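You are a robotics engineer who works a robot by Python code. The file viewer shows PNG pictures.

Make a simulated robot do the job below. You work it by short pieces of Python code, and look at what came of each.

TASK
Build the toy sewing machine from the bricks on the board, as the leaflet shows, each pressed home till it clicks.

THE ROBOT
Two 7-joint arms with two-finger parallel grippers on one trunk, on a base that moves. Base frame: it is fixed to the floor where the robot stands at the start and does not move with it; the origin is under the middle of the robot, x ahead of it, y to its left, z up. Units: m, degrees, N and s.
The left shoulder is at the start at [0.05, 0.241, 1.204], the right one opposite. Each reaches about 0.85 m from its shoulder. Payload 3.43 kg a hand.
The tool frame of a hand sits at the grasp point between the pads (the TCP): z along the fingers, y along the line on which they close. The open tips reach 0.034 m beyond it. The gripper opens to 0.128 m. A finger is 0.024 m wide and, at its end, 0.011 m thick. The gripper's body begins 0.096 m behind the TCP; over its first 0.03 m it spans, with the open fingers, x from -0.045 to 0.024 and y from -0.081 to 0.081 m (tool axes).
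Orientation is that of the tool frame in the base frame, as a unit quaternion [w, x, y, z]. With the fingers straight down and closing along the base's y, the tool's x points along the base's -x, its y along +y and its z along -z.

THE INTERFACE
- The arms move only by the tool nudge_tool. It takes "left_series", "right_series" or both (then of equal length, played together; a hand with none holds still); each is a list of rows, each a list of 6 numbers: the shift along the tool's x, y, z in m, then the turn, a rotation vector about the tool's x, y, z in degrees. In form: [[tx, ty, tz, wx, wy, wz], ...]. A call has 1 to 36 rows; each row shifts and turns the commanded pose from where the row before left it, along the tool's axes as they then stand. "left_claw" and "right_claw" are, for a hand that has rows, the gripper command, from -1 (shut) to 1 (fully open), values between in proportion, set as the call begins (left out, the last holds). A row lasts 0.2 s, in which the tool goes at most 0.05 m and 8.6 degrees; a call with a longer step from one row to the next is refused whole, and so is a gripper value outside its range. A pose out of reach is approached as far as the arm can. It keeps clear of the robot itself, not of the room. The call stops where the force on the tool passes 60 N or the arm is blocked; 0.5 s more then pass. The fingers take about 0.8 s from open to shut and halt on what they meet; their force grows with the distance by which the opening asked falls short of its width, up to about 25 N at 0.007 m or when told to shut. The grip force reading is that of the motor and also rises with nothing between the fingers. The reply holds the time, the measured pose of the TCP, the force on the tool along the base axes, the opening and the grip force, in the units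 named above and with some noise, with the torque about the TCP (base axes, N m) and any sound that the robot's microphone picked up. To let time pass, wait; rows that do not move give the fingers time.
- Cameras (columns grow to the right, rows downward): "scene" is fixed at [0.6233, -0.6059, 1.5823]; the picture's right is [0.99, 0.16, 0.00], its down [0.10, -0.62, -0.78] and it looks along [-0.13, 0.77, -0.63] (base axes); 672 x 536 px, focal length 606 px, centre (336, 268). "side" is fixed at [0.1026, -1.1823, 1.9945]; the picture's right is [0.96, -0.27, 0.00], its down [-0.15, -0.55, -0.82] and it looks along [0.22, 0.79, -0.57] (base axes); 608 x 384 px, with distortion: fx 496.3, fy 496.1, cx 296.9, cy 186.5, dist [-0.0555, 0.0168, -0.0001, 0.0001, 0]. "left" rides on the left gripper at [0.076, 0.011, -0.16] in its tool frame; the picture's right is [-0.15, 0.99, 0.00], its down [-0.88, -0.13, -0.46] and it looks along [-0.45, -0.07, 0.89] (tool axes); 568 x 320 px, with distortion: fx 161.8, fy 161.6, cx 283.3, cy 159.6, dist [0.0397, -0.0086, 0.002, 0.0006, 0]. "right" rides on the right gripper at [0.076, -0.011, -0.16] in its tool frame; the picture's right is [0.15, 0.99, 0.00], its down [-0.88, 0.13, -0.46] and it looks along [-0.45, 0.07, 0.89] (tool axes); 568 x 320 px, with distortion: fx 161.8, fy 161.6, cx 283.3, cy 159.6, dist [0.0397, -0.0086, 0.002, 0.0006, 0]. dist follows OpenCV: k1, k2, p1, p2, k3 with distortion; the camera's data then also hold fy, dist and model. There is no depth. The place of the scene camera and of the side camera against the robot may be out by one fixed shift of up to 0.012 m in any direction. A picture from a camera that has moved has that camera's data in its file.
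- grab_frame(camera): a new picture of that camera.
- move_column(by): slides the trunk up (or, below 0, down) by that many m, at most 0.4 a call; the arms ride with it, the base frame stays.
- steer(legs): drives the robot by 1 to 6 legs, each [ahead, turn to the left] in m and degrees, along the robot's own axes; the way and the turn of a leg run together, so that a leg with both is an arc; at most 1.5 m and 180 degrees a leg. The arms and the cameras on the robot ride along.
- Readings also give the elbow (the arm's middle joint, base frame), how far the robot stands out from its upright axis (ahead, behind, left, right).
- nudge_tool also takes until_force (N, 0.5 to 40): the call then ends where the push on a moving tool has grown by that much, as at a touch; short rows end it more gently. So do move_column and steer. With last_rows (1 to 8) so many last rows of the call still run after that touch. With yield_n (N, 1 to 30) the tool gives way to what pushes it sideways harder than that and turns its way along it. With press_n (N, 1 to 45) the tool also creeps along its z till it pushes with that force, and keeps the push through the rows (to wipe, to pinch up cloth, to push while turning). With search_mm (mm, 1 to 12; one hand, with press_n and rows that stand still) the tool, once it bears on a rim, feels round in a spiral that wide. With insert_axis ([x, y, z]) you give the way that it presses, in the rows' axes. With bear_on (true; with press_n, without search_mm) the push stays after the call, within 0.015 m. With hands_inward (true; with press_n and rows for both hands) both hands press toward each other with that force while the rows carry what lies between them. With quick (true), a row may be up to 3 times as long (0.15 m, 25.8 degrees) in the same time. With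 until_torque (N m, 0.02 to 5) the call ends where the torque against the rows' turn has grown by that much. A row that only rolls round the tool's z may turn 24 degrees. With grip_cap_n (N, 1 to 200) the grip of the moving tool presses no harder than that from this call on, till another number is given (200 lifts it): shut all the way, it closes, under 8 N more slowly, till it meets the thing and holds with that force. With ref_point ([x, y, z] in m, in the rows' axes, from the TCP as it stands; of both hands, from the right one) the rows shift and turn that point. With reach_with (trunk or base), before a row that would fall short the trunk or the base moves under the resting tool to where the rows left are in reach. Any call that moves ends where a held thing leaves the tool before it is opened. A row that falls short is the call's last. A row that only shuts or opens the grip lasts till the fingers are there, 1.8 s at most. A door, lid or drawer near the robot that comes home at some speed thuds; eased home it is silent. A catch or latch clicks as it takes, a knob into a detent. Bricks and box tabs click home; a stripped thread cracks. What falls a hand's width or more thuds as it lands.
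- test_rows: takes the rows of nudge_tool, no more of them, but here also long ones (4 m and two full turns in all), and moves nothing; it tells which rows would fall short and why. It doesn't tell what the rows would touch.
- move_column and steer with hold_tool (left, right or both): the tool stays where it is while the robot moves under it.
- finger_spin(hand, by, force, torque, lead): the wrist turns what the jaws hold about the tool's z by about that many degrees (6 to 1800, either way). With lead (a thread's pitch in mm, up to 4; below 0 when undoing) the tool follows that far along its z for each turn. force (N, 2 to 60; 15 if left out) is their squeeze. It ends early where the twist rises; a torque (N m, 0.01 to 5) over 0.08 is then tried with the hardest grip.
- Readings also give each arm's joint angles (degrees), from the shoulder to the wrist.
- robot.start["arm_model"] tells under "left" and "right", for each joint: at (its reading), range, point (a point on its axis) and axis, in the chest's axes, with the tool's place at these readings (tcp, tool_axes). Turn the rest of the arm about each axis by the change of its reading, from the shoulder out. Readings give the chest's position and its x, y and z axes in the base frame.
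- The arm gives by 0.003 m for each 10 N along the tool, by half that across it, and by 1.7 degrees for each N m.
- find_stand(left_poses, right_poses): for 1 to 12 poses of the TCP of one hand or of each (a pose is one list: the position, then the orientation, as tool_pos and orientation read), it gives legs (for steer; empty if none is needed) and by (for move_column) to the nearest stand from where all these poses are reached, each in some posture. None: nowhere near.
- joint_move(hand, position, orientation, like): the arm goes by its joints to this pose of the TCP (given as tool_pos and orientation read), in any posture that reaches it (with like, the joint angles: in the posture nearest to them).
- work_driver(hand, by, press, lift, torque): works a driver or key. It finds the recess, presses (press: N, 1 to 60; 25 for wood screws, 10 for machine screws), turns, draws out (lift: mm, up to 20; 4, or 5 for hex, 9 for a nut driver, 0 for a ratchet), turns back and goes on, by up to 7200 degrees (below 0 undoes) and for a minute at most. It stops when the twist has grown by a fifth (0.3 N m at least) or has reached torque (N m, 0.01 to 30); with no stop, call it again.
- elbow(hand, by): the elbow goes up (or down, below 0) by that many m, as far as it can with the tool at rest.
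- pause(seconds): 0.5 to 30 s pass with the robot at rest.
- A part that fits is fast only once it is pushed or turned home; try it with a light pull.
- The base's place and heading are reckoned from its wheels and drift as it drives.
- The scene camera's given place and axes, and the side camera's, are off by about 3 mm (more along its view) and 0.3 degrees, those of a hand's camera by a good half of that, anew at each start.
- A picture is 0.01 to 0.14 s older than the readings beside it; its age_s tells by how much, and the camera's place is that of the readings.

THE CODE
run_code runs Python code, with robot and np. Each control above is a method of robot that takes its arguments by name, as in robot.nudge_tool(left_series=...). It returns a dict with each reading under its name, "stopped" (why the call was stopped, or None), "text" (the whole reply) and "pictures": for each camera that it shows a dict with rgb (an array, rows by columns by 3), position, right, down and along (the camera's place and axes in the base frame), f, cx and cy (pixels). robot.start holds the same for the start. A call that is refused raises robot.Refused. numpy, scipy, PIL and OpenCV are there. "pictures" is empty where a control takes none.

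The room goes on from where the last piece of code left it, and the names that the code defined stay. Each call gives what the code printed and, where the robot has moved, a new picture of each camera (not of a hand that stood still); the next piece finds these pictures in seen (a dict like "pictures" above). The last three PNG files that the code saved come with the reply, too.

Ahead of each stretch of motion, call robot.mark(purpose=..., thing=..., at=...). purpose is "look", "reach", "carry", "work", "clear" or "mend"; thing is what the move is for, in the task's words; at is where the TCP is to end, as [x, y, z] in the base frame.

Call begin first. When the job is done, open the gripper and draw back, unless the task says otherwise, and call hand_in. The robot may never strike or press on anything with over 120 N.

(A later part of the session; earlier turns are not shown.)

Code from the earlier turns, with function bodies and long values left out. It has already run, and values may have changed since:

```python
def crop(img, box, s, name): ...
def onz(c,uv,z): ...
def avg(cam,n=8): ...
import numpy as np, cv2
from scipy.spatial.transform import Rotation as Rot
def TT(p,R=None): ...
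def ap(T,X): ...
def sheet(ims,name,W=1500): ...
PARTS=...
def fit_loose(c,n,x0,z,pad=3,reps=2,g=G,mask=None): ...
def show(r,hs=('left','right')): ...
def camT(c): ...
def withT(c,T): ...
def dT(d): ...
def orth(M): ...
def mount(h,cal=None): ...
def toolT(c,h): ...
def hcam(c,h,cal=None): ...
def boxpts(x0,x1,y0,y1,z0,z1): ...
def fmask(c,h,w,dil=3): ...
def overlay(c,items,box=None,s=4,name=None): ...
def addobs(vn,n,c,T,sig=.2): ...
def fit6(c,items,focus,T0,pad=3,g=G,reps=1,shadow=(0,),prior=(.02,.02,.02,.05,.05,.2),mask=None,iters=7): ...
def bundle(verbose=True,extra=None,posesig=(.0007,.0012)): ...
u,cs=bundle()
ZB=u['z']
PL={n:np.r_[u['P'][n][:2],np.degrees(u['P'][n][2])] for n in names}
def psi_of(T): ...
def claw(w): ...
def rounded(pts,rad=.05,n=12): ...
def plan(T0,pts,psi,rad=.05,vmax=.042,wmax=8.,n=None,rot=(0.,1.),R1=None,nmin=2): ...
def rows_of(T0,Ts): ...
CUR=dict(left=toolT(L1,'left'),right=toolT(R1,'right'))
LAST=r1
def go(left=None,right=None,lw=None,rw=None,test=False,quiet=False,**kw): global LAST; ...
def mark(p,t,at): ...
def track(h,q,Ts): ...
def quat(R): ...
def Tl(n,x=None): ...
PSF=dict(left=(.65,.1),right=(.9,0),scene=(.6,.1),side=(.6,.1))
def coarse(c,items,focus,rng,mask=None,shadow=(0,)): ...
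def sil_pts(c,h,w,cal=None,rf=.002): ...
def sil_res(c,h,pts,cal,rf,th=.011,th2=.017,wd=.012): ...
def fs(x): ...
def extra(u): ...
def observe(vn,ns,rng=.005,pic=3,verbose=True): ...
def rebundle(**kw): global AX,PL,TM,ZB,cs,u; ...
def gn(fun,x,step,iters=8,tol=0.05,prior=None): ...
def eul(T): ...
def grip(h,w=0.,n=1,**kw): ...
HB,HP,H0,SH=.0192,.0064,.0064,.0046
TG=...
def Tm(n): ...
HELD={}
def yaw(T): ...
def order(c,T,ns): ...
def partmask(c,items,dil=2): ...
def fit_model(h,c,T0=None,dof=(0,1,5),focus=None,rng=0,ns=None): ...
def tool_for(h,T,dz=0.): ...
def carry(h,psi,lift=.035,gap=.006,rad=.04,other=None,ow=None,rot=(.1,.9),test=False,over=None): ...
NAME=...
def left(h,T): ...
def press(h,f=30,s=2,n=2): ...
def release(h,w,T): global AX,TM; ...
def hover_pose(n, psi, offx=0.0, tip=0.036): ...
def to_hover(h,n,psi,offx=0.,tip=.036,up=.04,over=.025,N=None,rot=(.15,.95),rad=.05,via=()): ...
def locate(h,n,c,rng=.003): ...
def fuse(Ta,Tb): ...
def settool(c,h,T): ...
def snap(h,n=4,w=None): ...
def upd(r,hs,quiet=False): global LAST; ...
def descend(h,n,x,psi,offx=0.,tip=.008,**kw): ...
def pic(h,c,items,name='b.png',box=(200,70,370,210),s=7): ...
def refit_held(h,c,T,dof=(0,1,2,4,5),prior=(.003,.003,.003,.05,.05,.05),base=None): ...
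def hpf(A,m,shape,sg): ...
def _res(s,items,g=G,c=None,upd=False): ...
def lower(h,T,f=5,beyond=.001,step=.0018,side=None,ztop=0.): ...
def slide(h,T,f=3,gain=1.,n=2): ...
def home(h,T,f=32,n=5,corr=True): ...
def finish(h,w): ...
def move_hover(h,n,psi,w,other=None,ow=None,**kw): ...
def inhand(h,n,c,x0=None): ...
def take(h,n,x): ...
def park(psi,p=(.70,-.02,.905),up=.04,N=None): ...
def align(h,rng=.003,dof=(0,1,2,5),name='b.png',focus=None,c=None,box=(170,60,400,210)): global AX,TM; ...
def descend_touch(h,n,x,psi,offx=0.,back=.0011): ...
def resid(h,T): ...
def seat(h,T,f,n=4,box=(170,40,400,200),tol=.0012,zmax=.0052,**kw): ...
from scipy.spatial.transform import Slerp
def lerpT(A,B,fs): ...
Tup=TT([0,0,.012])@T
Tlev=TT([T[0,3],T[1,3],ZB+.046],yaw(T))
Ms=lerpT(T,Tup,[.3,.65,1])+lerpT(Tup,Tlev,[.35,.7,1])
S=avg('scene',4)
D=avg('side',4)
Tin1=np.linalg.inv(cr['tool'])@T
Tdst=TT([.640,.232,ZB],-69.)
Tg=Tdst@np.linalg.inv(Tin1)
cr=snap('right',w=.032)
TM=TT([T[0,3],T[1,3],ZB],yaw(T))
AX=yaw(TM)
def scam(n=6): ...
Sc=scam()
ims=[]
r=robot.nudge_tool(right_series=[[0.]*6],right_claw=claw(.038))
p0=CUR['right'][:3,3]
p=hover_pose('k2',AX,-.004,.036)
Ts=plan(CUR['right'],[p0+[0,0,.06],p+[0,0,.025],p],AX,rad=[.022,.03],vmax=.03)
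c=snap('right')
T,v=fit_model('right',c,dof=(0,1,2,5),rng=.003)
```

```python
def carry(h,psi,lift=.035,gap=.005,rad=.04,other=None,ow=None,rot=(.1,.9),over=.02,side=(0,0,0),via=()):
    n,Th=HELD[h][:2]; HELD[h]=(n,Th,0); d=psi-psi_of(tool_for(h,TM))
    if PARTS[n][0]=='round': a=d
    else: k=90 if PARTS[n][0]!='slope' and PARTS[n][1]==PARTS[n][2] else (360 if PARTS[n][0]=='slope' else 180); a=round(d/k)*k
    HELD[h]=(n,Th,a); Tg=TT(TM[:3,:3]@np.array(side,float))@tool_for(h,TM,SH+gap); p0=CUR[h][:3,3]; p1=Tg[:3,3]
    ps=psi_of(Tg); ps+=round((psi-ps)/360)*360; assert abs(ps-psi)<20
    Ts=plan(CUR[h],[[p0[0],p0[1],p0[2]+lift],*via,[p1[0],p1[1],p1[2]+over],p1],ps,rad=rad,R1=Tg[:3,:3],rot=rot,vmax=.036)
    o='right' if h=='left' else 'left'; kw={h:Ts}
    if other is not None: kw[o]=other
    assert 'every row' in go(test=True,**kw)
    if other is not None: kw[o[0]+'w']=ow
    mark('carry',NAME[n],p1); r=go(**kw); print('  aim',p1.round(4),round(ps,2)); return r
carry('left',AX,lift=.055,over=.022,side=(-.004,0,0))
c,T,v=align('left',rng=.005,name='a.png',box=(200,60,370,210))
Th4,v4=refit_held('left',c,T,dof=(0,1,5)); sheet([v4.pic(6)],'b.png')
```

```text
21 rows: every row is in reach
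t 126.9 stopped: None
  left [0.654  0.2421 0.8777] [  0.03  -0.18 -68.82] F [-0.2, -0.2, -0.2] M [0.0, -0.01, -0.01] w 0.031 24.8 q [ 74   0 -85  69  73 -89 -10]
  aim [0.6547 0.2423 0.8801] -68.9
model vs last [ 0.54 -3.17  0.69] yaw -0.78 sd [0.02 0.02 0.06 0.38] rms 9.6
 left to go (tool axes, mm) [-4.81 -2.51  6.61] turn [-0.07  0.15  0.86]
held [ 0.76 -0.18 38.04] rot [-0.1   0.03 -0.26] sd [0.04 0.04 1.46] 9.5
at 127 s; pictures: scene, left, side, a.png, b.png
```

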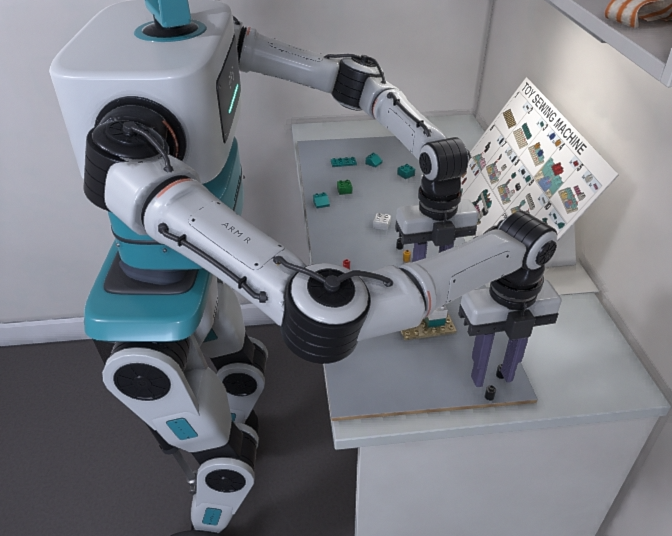

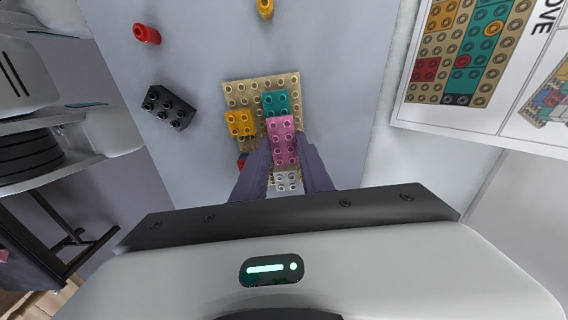

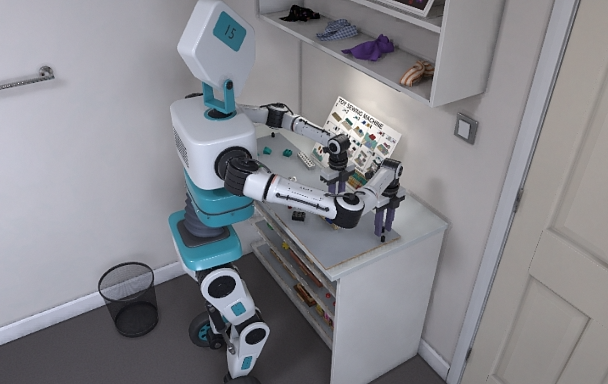

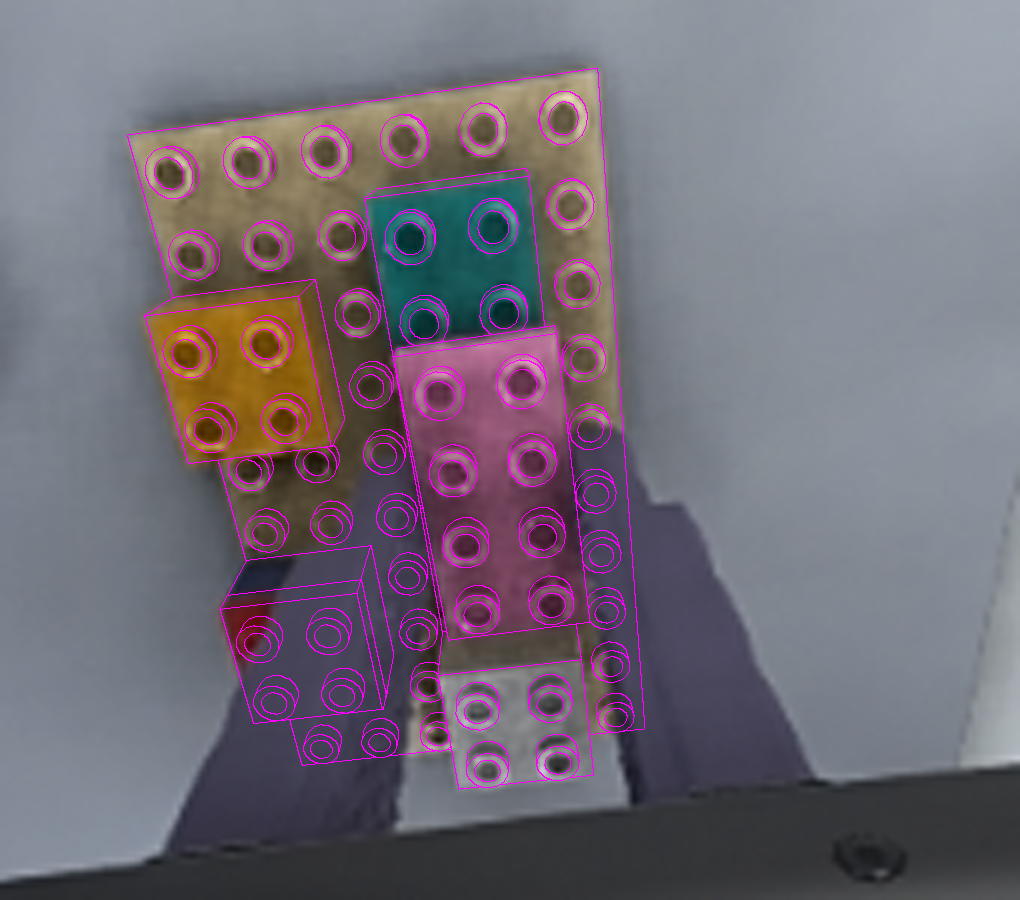

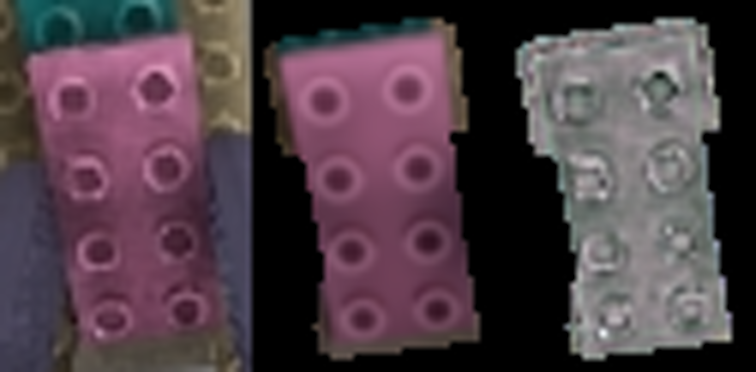

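```python
n,Th,a=HELD['left']; Th=Th4.copy(); Th[0,3]=.0006; HELD['left']=(n,Th,a)
def lower(h,T,f=4,beyond=.0015,step=.0018,side=None,ztop=0.,aim=(0,0,0)):
    Tg=TT(T[:3,:3]@np.array(aim,float))@tool_for(h,T); d=CUR[h][2,3]-Tg[2,3]; z1=min(d-.0003,SH+.002); Ts=[]; lat=np.linalg.norm(CUR[h][:2,3]-Tg[:2,3])
    if side is not None:
        o=T[:3,:3]@np.array(side); zz=max(ztop-.004,z1+.001)
        if d>zz+.001:
            for z in np.linspace(d,zz,int(np.ceil((d-zz)/.0045))+1)[1:]: Ts.append(TT(o+[0,0,z])@Tg)
    elif lat>.002: Ts+=lerpT(CUR[h],TT([0,0,max(z1,d-.003)])@Tg,[.6,1])
    elif d-z1>.005:
        for z in np.linspace(d,z1,int(np.ceil((d-z1)/.0045))+1)[1:-1]: Ts.append(TT([0,0,z])@Tg)
    zs=[z1]+list(np.linspace(z1,-beyond,int(np.ceil((z1+beyond)/step))+1)[1:]); Ts+=[TT([0,0,z])@Tg for z in zs]
    mark('work',NAME[HELD[h][0]],Tg[:3,3]); r=go(**{h:Ts},until_force=f); return r
def seat(h,T,f,n=4,box=(170,40,400,210),zin=.0031,focus=None,**kw):
    lower(h,T,**kw); c,T,v=align(h,rng=.003,box=box,focus=focus); d=resid(h,T)
    for k in range(2):
        if not v.ok or np.hypot(*d[:2])>.0025 or d[2]>.0056: print('NOT PRESSED'); return False,c,T
        if d[2]<zin or np.hypot(*d[:2])<.00045: break
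        slide(h,T,f=2.5,gain=1.5,n=3); c,T,v=align(h,rng=.002,box=box,focus=focus); d=resid(h,T)
    else:
        if not(d[2]<zin or np.hypot(*d[:2])<.00045): print('NOT PRESSED'); return False,c,T
    ok=home(h,T,f=f,n=n,corr=False); c,T,v=align(h,rng=.002,box=box,focus=focus); return ok,c,T
ok,c,T=seat('left',T,32,n=5)
```

```text
t 129.0 stopped: stopped in row 8 (left hand): the force on the tool changed by as much as was asked; the c
  left [0.6545 0.2375 0.8738] [  0.05   0.13 -69.63] F [-0.1, 0.0, 0.0] M [0.0, 0.05, -0.01] w 0.031 25.2 q [ 74  -1 -85  68  73 -88 -11]
model vs last [-0.18  0.06  0.3 ] yaw 0.04 sd [0.02 0.02 0.05 0.33] rms 9.4
 left to go (tool axes, mm) [-0.42 -1.11  3.08] turn [-0.05 -0.16 -0.06]
t 130.1 stopped: None
  left [0.6547 0.2377 0.8741] [  0.31  -0.05 -69.62] F [-4.7, 4.9, 31.9] M [0.08, 0.24, 0.03] w 0.031 24.4 q [ 74  -1 -85  67  73 -88 -11]
model vs last [0.   0.4  0.85] yaw -0.02 sd [0.02 0.02 0.06 0.32] rms 9.2
 left to go (tool axes, mm) [-0.51 -1.03  2.79] turn [ 0.21  0.02 -0.03]
at 130 s; pictures: scene, left, side, b.png
```

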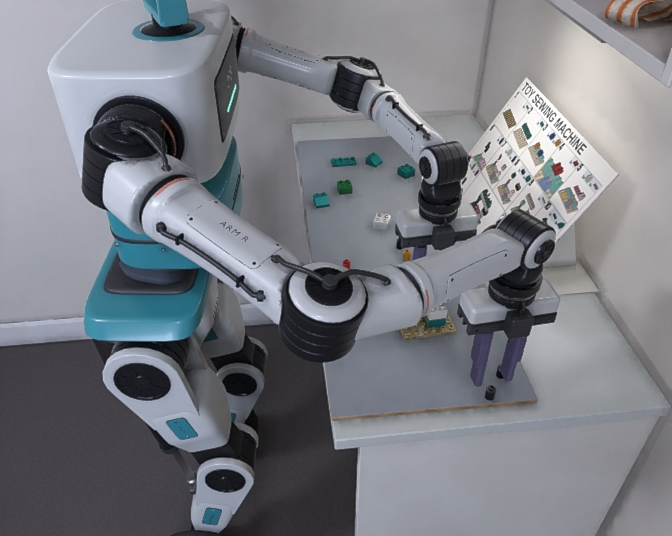

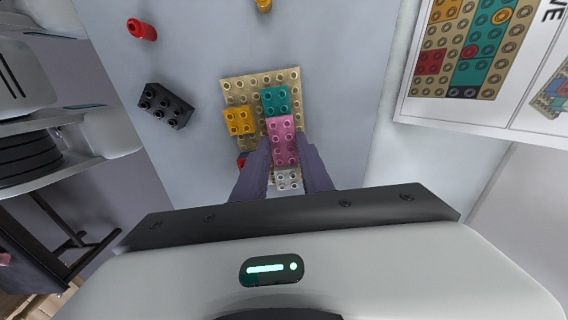

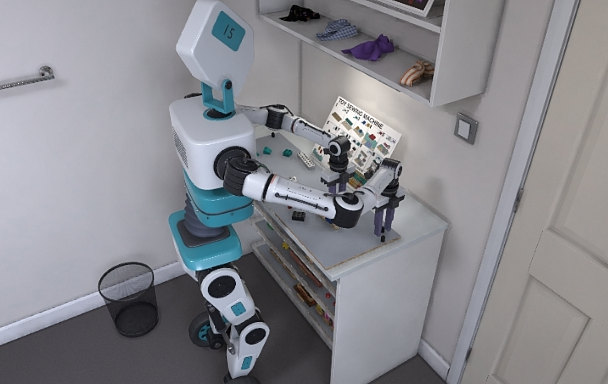

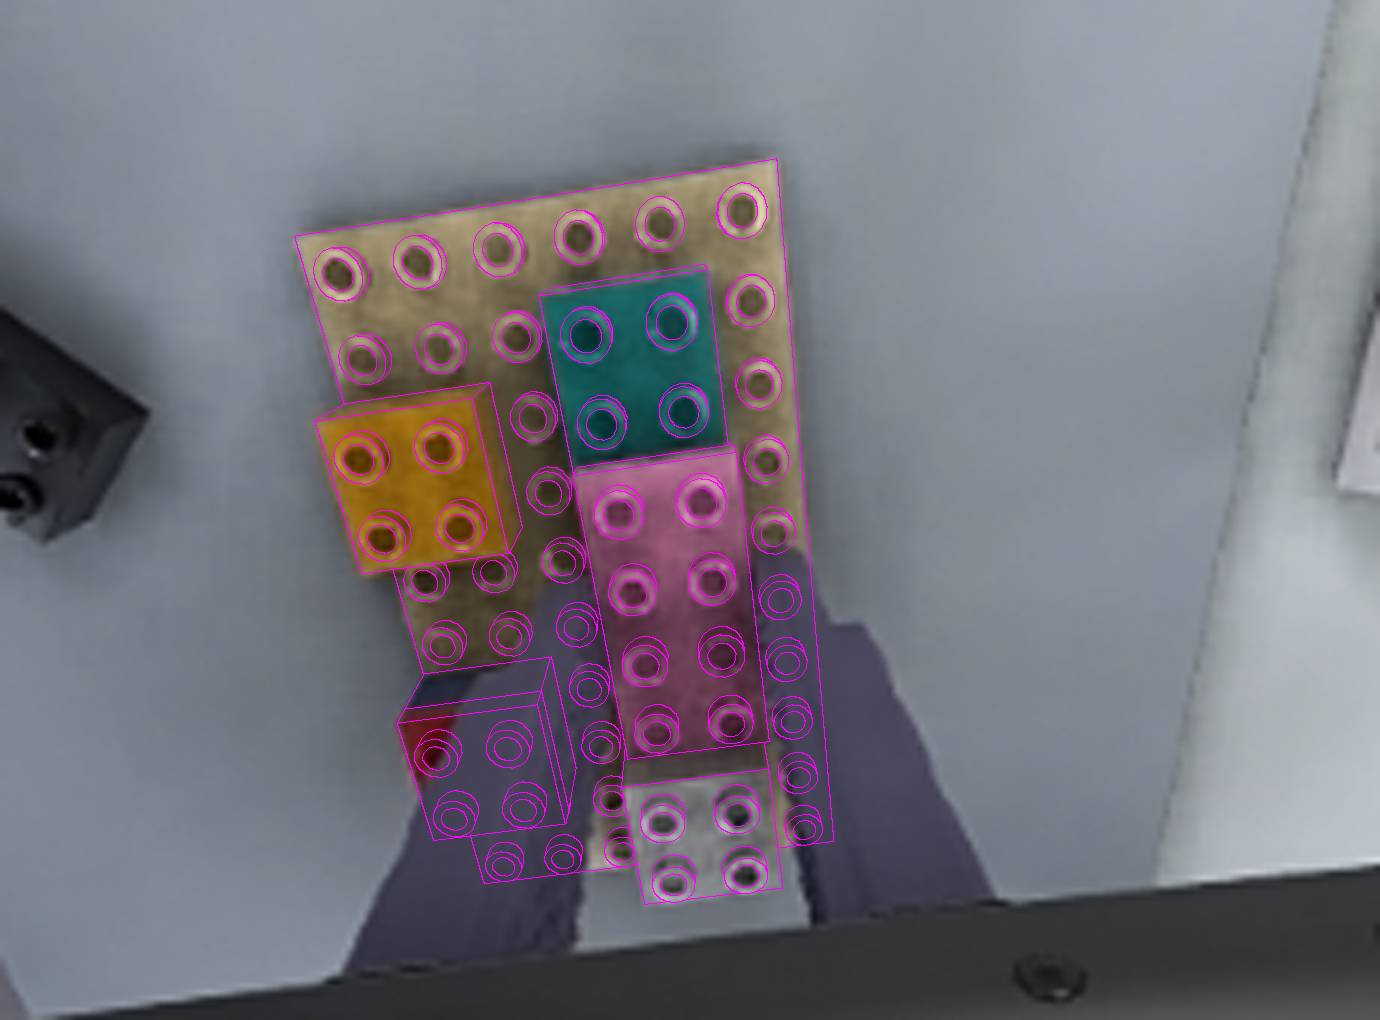

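```python
def slide(h,T,f=2.5,gain=1.5,n=3,pre=0):
    D=np.linalg.inv(CUR[h])@tool_for(h,T); rv=np.degrees(Rot.from_matrix(D[:3,:3]).as_rotvec())
    rows=[[0.]*6]*pre+[[float(gain*D[0,3]/n),float(gain*D[1,3]/n),0,0,0,float(rv[2]/n) if PARTS[HELD[h][0]][0]!='round' else 0.]]*n
    r=robot.nudge_tool(**{h+'_series':rows},press_n=f); upd(r,[h]); return r
mark('mend',NAME['pink'],tool_for('left',T)[:3,3])
slide('left',T,pre=2); c,T,v=align('left',rng=.002,box=(170,40,400,210)); d=resid('left',T)
if np.hypot(*d[:2])<.00055:
    ok=home('left',T,f=32,n=5,corr=False); c,T,v=align('left',rng=.002,box=(170,40,400,210))
```

```text
t 131.6 stopped: None
  left [0.6531 0.2361 0.8727] [  0.21   0.07 -69.6 ] F [1.2, 0.1, 2.0] M [0.02, -0.03, 0.01] w 0.031 25.1 q [ 73  -1 -85  68  72 -89 -10]
model vs last [-0.16 -0.97  0.04] yaw 0.17 sd [0.02 0.02 0.06 0.33] rms 9.4
 left to go (tool axes, mm) [0.61 0.09 2.18] turn [ 0.11 -0.1  -0.18]
at 132 s; pictures: scene, side, b.png
```

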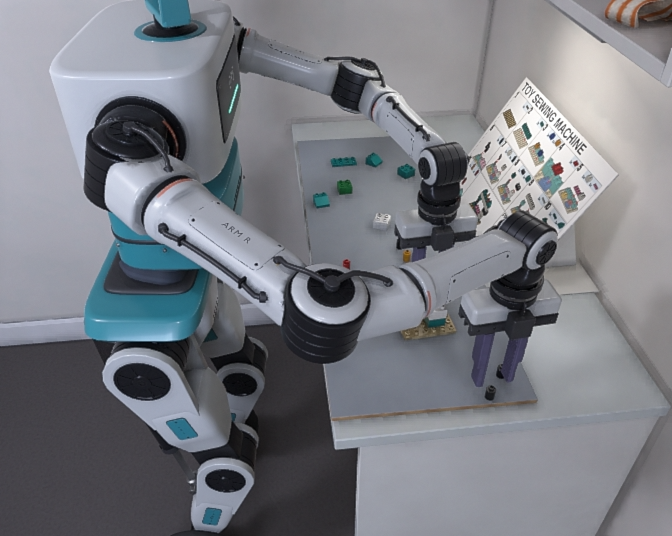

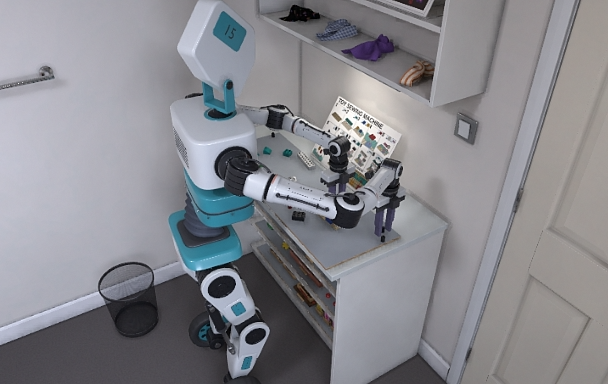

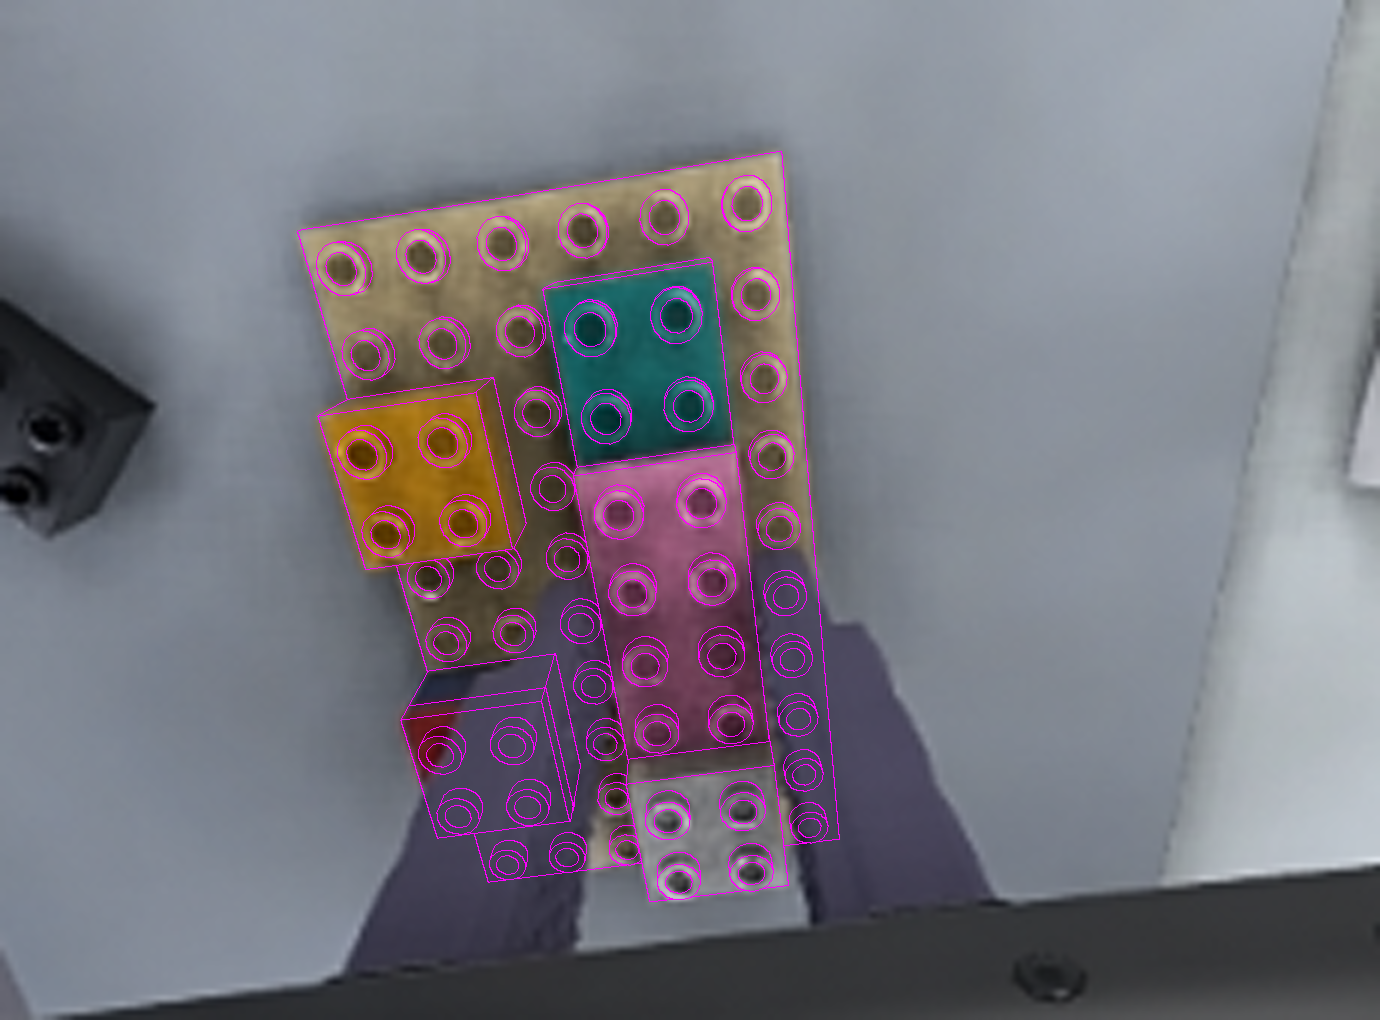

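```python
ok=home('left',T,f=32,n=5,corr=False); c,T,v=align('left',rng=.002,box=(170,40,400,210))
```

```text
t 133.0 stopped: None
  left [0.6523 0.2347 0.8699] [  0.27   0.02 -69.66] F [-4.1, 4.2, 32.5] M [0.1, 0.18, -0.02] w 0.031 24.8 q [ 73  -2 -85  67  72 -88 -11]
 >> ['heard: click']
model vs last [ 1.04 -1.17  0.99] yaw -0.02 sd [0.02 0.02 0.06 0.34] rms 10.5
 left to go (tool axes, mm) [ 0.59  0.15 -1.58] turn [ 0.17 -0.06 -0.23]
at 133 s; pictures: scene, left, side, b.png
```

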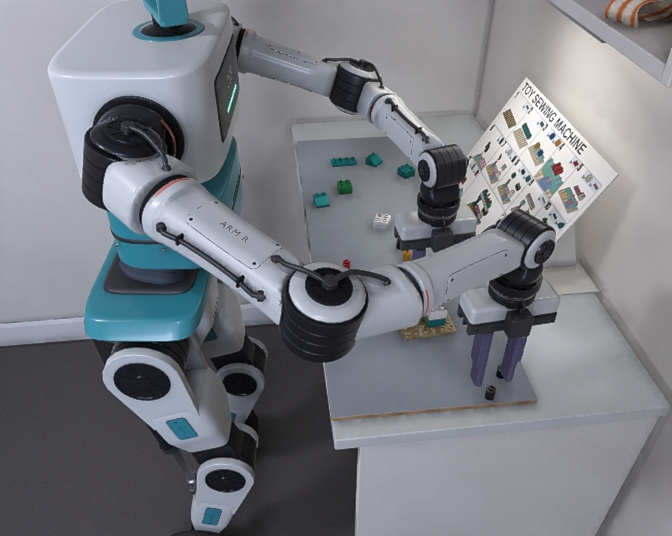

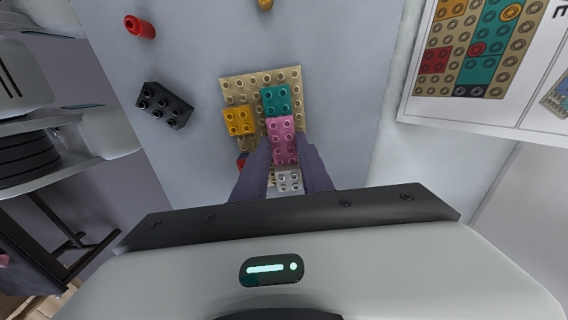

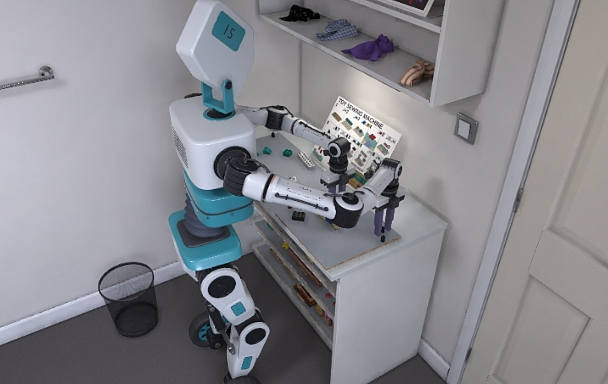

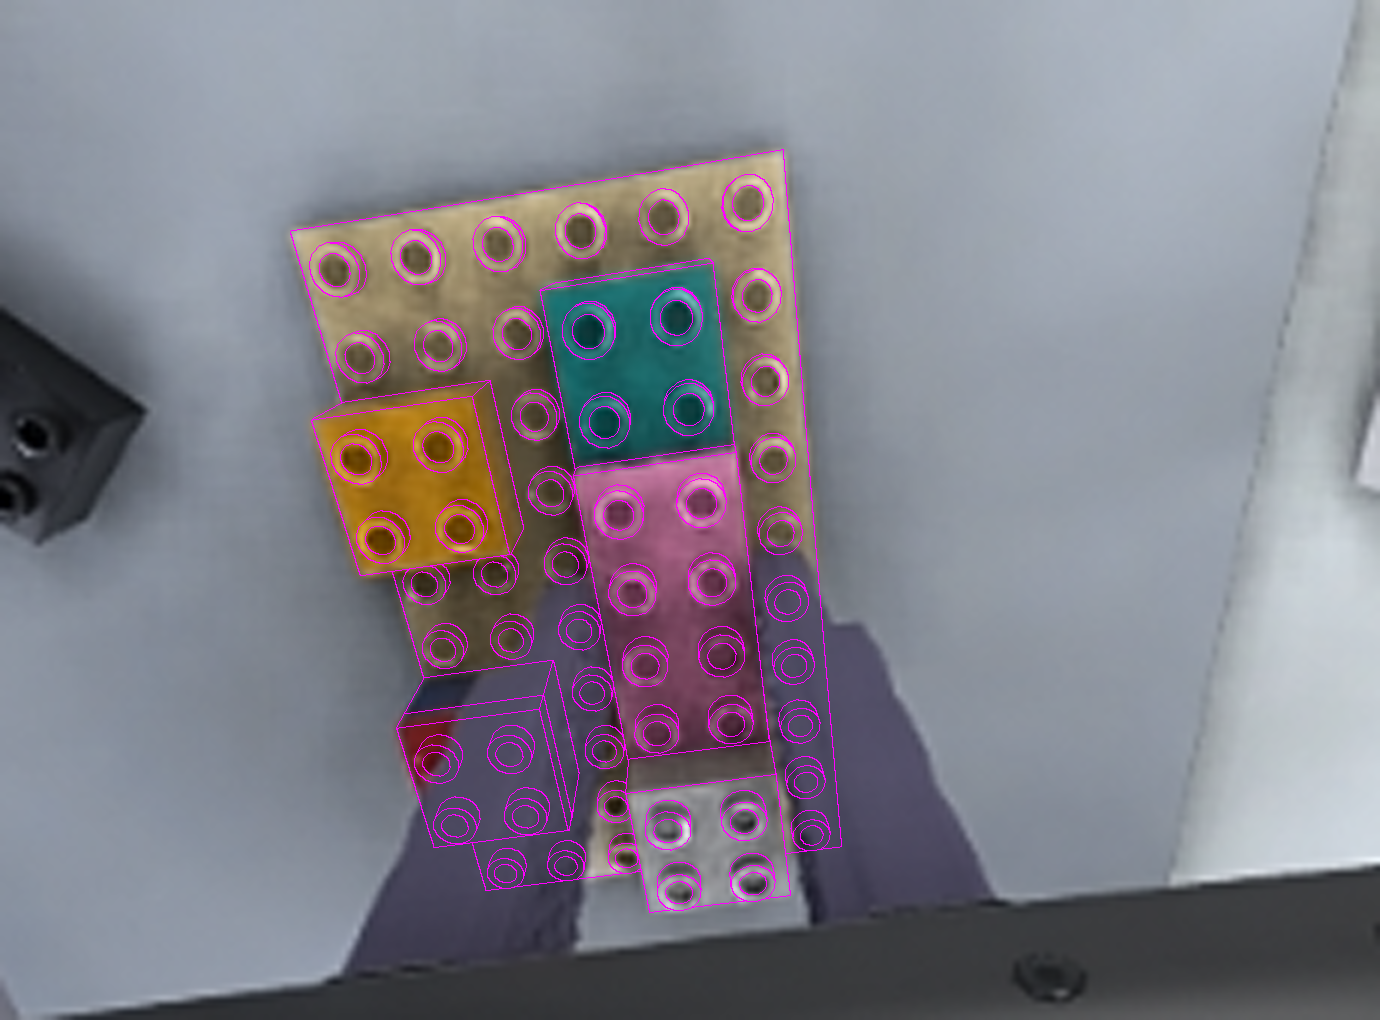

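```python
ZB+=.0005; TM[2,3]=ZB; TIP=.035
TG.update(k3=(2.5,3.5,HB,0),k2=(1.5,4.5,HB,0),k4=(2.5,3.5,2*HB,0),k1=(1.5,4.5,2*HB,0))
def move_hover(h,n,psi,w=None,other=None,**kw):
    assert w is None or w>=LAST[h+'_gripper_width']-.0005, 'never narrow while still round a part'
    Ts=to_hover(h,n,psi,**kw); o='right' if h=='left' else 'left'; a={h:Ts}
    if other is not None: a[o]=other
    assert 'every row' in go(test=True,**a)
    mark('reach',NAME[n],Ts[-1][:3,3]); a[h[0]+'w']=w
    go(**a); print('  aim',Ts[-1][:3,3].round(4)); assert LAST[h+'_gripper_force']<2 and abs(LAST[h+'_contact_force'][2])<3
finish('left',.040)
move_hover('left','k3',AX,offx=-.004,up=.03,over=.018,tip=.035,rad=.03)
c=snap('left'); x,v=locate('left','k3',c); sheet([v.pic(8)],'a.png')
if v.rms<10:
    descend('left','k3',x,AX,offx=-.004,tip=.008,lw=.028); c0=snap('left'); x0,v0=locate('left','k3',c0,rng=.002)
    c,v2=take('left','k3',x0); sheet([v.pic(8),v0.pic(8),v2.pic(8)],'a.png'); print(ap(np.linalg.inv(c0['tool']),[*x0[:2],ZB])*1000)
    pic('left',c,[(PARTS['k3'],c['tool']@HELD['left'][1])],'b.png',(250,115,320,175),14)
```

```text
t 133.7 stopped: None
  left [0.6523 0.2347 0.8699] [  0.27   0.02 -69.67] F [-1.2, 0.1, 3.4] M [0.03, -0.09, 0.02] w 0.031 24.9 q [ 73  -1 -85  68  72 -88 -11]
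t 134.5 stopped: None
  left [0.6537 0.2356 0.8675] [  0.3    0.2  -69.65] F [-0.1, 0.5, 1.3] M [0.01, 0.01, -0.03] w 0.0399 0.1 q [ 73  -1 -85  68  72 -88 -11]
9 rows: every row is in reach
t 136.8 stopped: None
  left [0.5899 0.4121 0.878 ] [ -0.05   0.04 -69.63] F [0.2, 0.0, 0.1] M [0.01, -0.02, -0.04] w 0.0399 0.0 q [ 70  33 -82 101  73 -90 -13]
  aim [0.5897 0.4123 0.8773]
located k3 [0.5904 0.4082 0.    ] vs [-0.6 -0.3 -0. ] rms 7.1
t 138.1 stopped: None
  left [0.5887 0.4126 0.8482] [  0.01   0.1  -69.67] F [-0.7, -0.2, 0.2] M [-0.01, 0.02, 0.01] w 0.0278 0.0 q [ 67  33 -84  99  70 -87 -14]
  aim [0.589  0.412  0.8503]
located k3 [0.5903 0.4091 0.    ] vs [-0.7  0.5 -0. ] rms 6.7
t 139.2 stopped: None
  left [0.589  0.4128 0.8484] [  0.01   0.1  -69.67] F [0.6, -0.3, -0.3] M [0.01, 0.0, 0.01] w 0.0143 24.7 q [ 67  33 -84  99  70 -87 -14]
in hand k3 [-4.17 -0.26 41.11] yaw seen 0 rms 8.3
[-3.92919674  0.31271397 40.90711325]
at 139 s; pictures: scene, left, side, a.png, b.png
```

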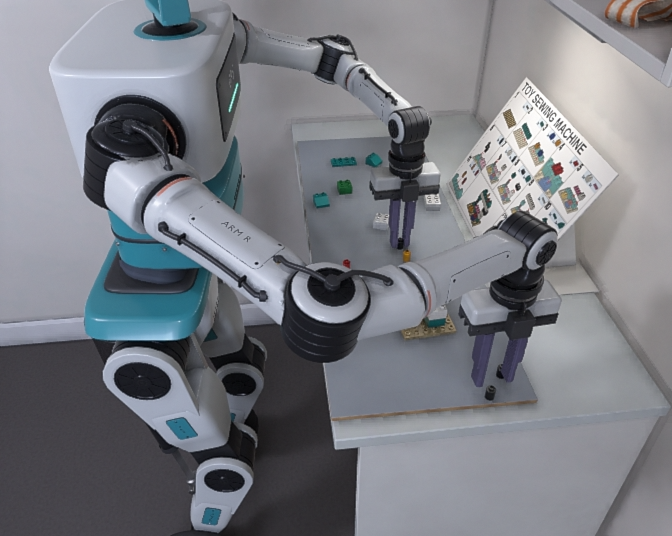

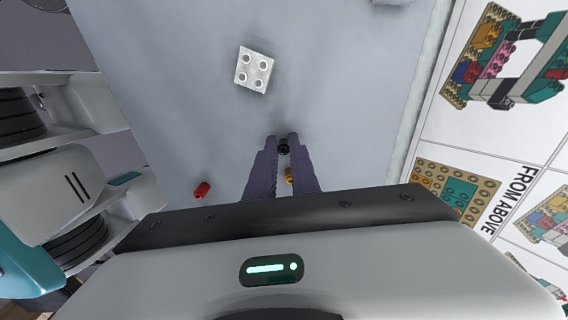

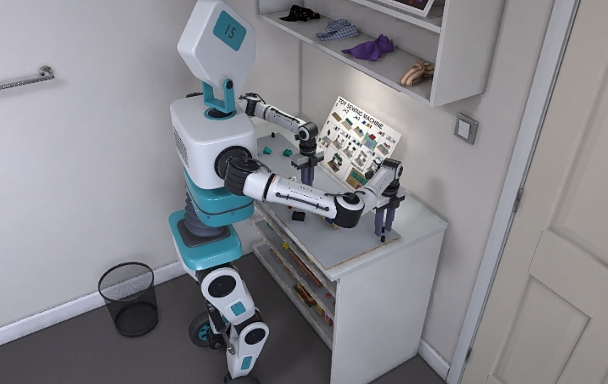

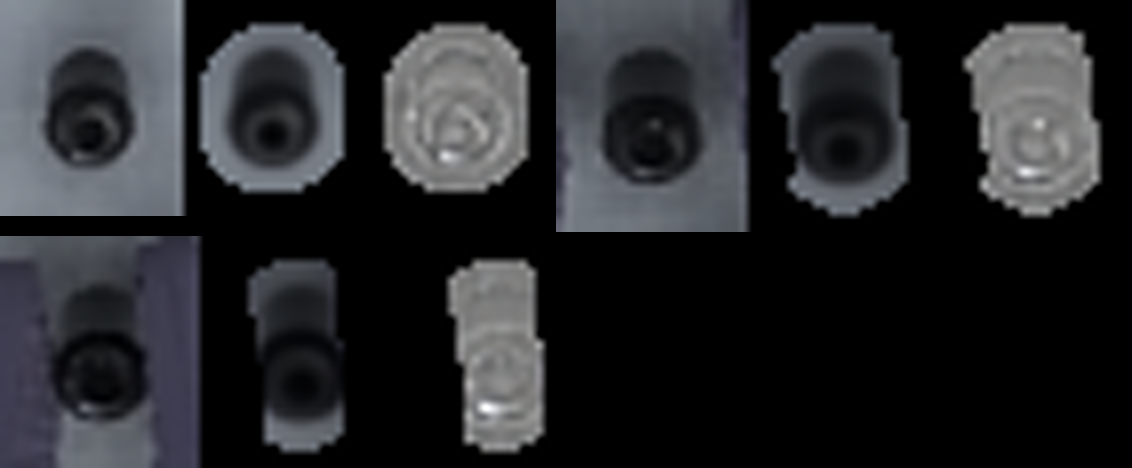

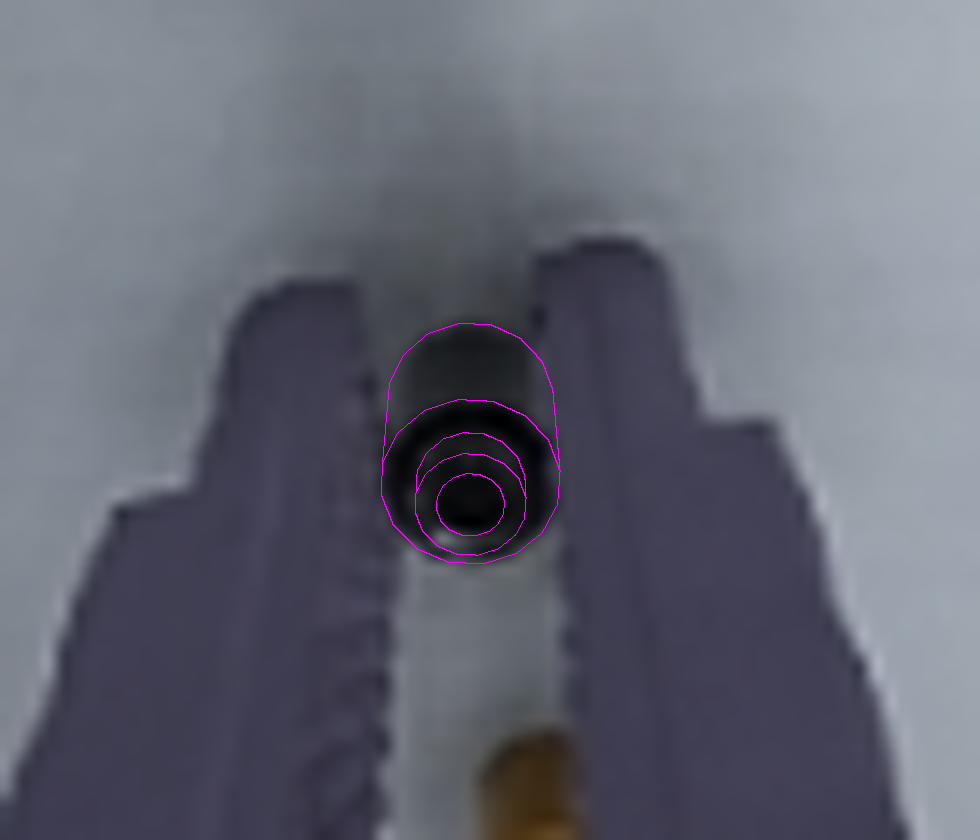

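```python
n,Th,a=HELD['left']; Th[0,3]=-.00405
carry('left',AX,lift=.048,over=.012,rad=.025,side=(-.0015,0,0),gap=.0055)
c,T,v=align('left',rng=.004,name='a.png',box=(200,80,370,210))
Th4,v4=refit_held('left',c,T,dof=(0,1)); sheet([v4.pic(8)],'b.png')
```

```text
9 rows: every row is in reach
t 141.4 stopped: None
  left [0.6284 0.2746 0.8871] [ -0.02   0.07 -69.65] F [0.5, 0.5, 0.6] M [0.04, -0.02, 0.02] w 0.0143 25.1 q [ 73   8 -83  82  73 -92  -7]
  aim [0.6288 0.2758 0.8841] -69.7
model vs last [-0.38  2.61  0.03] yaw 0.07 sd [0.04 0.05 0.12 0.72] rms 9.7
 left to go (tool axes, mm) [-0.16  3.3  13.01] turn [-0.03  0.03 -0.01]
held [-4.34 -0.27 41.11] rot [-0.1   0.01 89.8 ] sd [0.11 0.09] 10.5
at 141 s; pictures: scene, left, side, a.png, b.png
```

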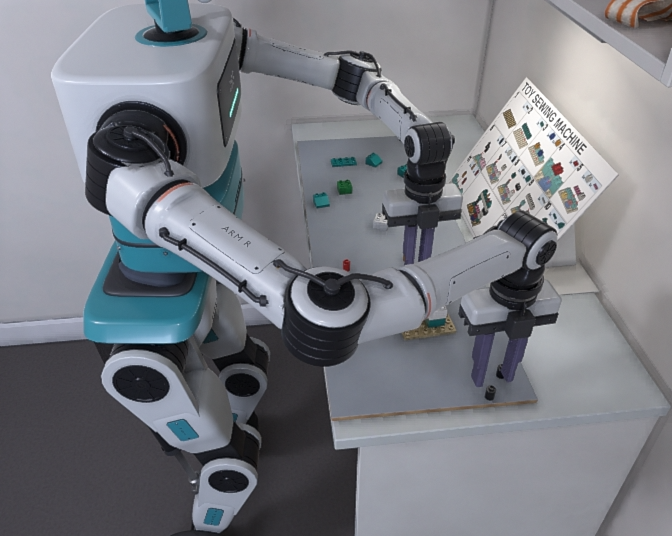

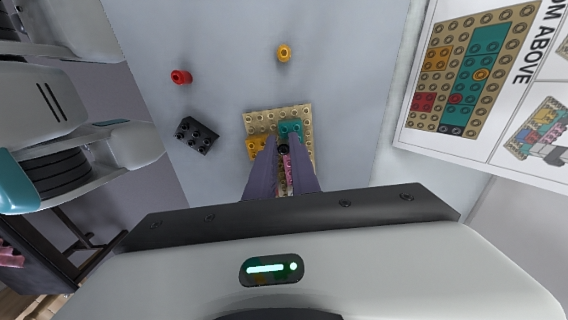

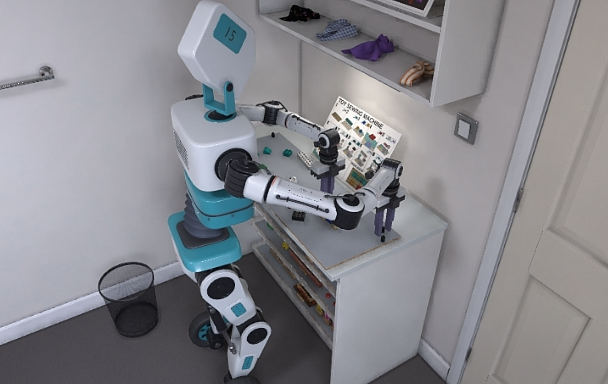

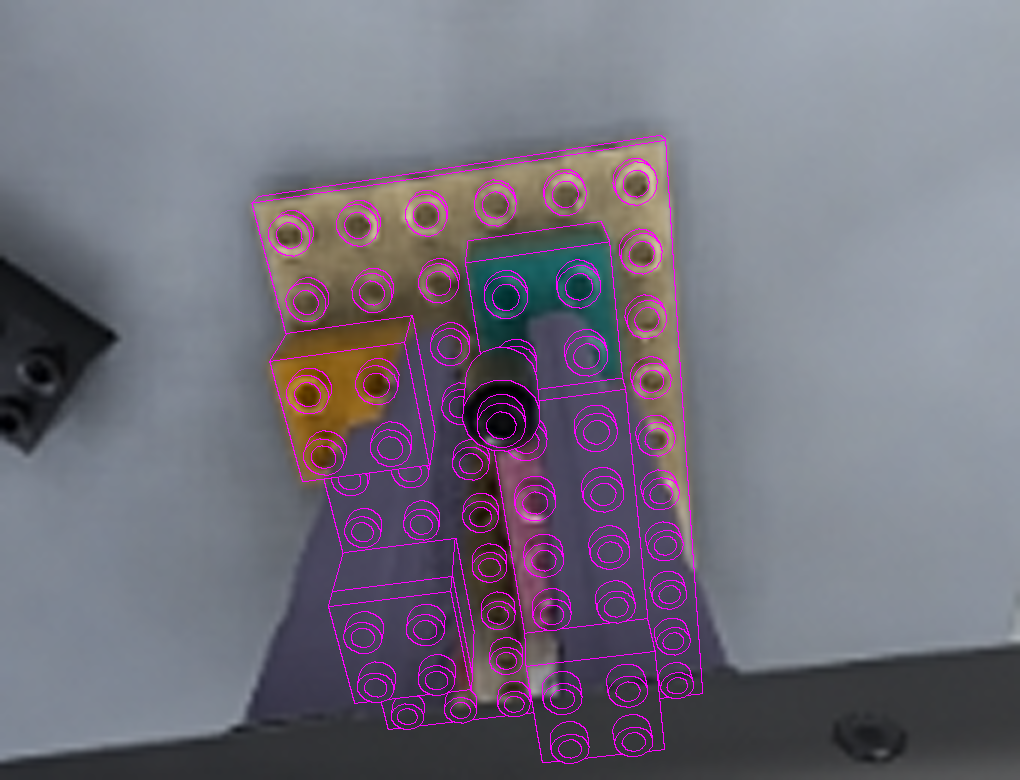

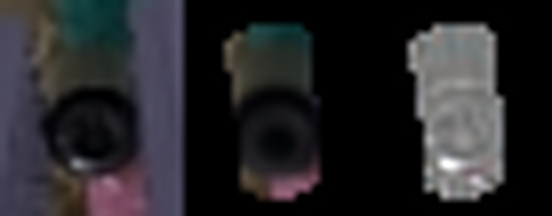

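```python
def seat(h,T,f,n=4,box=(170,40,400,210),focus=None,tol=.0005,low=True,**kw):
    if low: lower(h,T,**kw)
    c,T,v=align(h,rng=.003,box=box,focus=focus); d=resid(h,T); z0=d[2]
    for k in range(3):
        if not v.ok or np.hypot(*d[:2])>.0025 or d[2]>.0056: print('NOT PRESSED'); return False,c,T
        if np.hypot(*d[:2])<tol or (np.hypot(*d[:2])<.0008 and (d[2]<.0026 or d[2]<z0-.0008)): break
        if k==2: print('NOT PRESSED'); return False,c,T
        slide(h,T); c,T,v=align(h,rng=.002,box=box,focus=focus); d=resid(h,T)
    ok=home(h,T,f=f,n=n,corr=False); c,T,v=align(h,rng=.002,box=box,focus=focus); return ok,c,T
n,Th,a=HELD['left']; Th[0,3]=-.00415
ok,c,T=seat('left',T,15,aim=(-.0004,0,0),box=(200,80,370,210))
```

```text
t 143.2 stopped: stopped in row 6 (left hand): the force on the tool changed by as much as was asked; the c
  left [0.6311 0.2762 0.879 ] [ -0.03   0.08 -69.66] F [-0.1, 0.9, 0.0] M [0.04, 0.03, 0.0] w 0.0143 25.2 q [ 73   8 -83  81  72 -92  -8]
model vs last [-0.13 -1.1   1.17] yaw -0.09 sd [0.04 0.04 0.11 0.66] rms 9.1
 left to go (tool axes, mm) [-0.48 -0.75  3.76] turn [-0.04  0.02  0.07]
t 144.1 stopped: None
  left [0.6312 0.276  0.8792] [  0.13   0.09 -69.63] F [-0.2, 1.8, 4.3] M [-0.02, -0.01, -0.01] w 0.0143 25.5 q [ 73   8 -83  81  72 -92  -8]
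model vs last [0.13 0.16 1.38] yaw -0.1 sd [0.04 0.04 0.11 0.64] rms 8.9
 left to go (tool axes, mm) [-0.43 -0.6   3.81] turn [0.12 0.01 0.2 ]
t 144.9 stopped: None
  left [0.6301 0.2747 0.8775] [  0.03   0.15 -69.73] F [-0.4, -0.1, 2.1] M [0.01, 0.03, 0.01] w 0.0143 25.1 q [ 72   8 -83  81  72 -92  -8]
model vs last [ 0.06 -0.81  0.69] yaw 0.1 sd [0.04 0.04 0.11 0.62] rms 9.2
 left to go (tool axes, mm) [0.34 0.02 2.79] turn [ 0.02 -0.05  0.  ]
t 145.8 stopped: None
  left [0.6292 0.2743 0.8748] [  0.13   0.01 -69.75] F [-1.5, 2.6, 15.4] M [0.06, 0.12, 0.02] w 0.0143 24.8 q [ 72   8 -83  81  72 -91  -8]
 >> ['heard: click']
model vs last [ 0.36 -0.71  0.69] yaw 0.09 sd [0.04 0.04 0.11 0.65] rms 9.4
 left to go (tool axes, mm) [0.07 0.16 0.04] turn [ 0.12  0.09 -0.11]
at 146 s; pictures: scene, left, side, b.png
```

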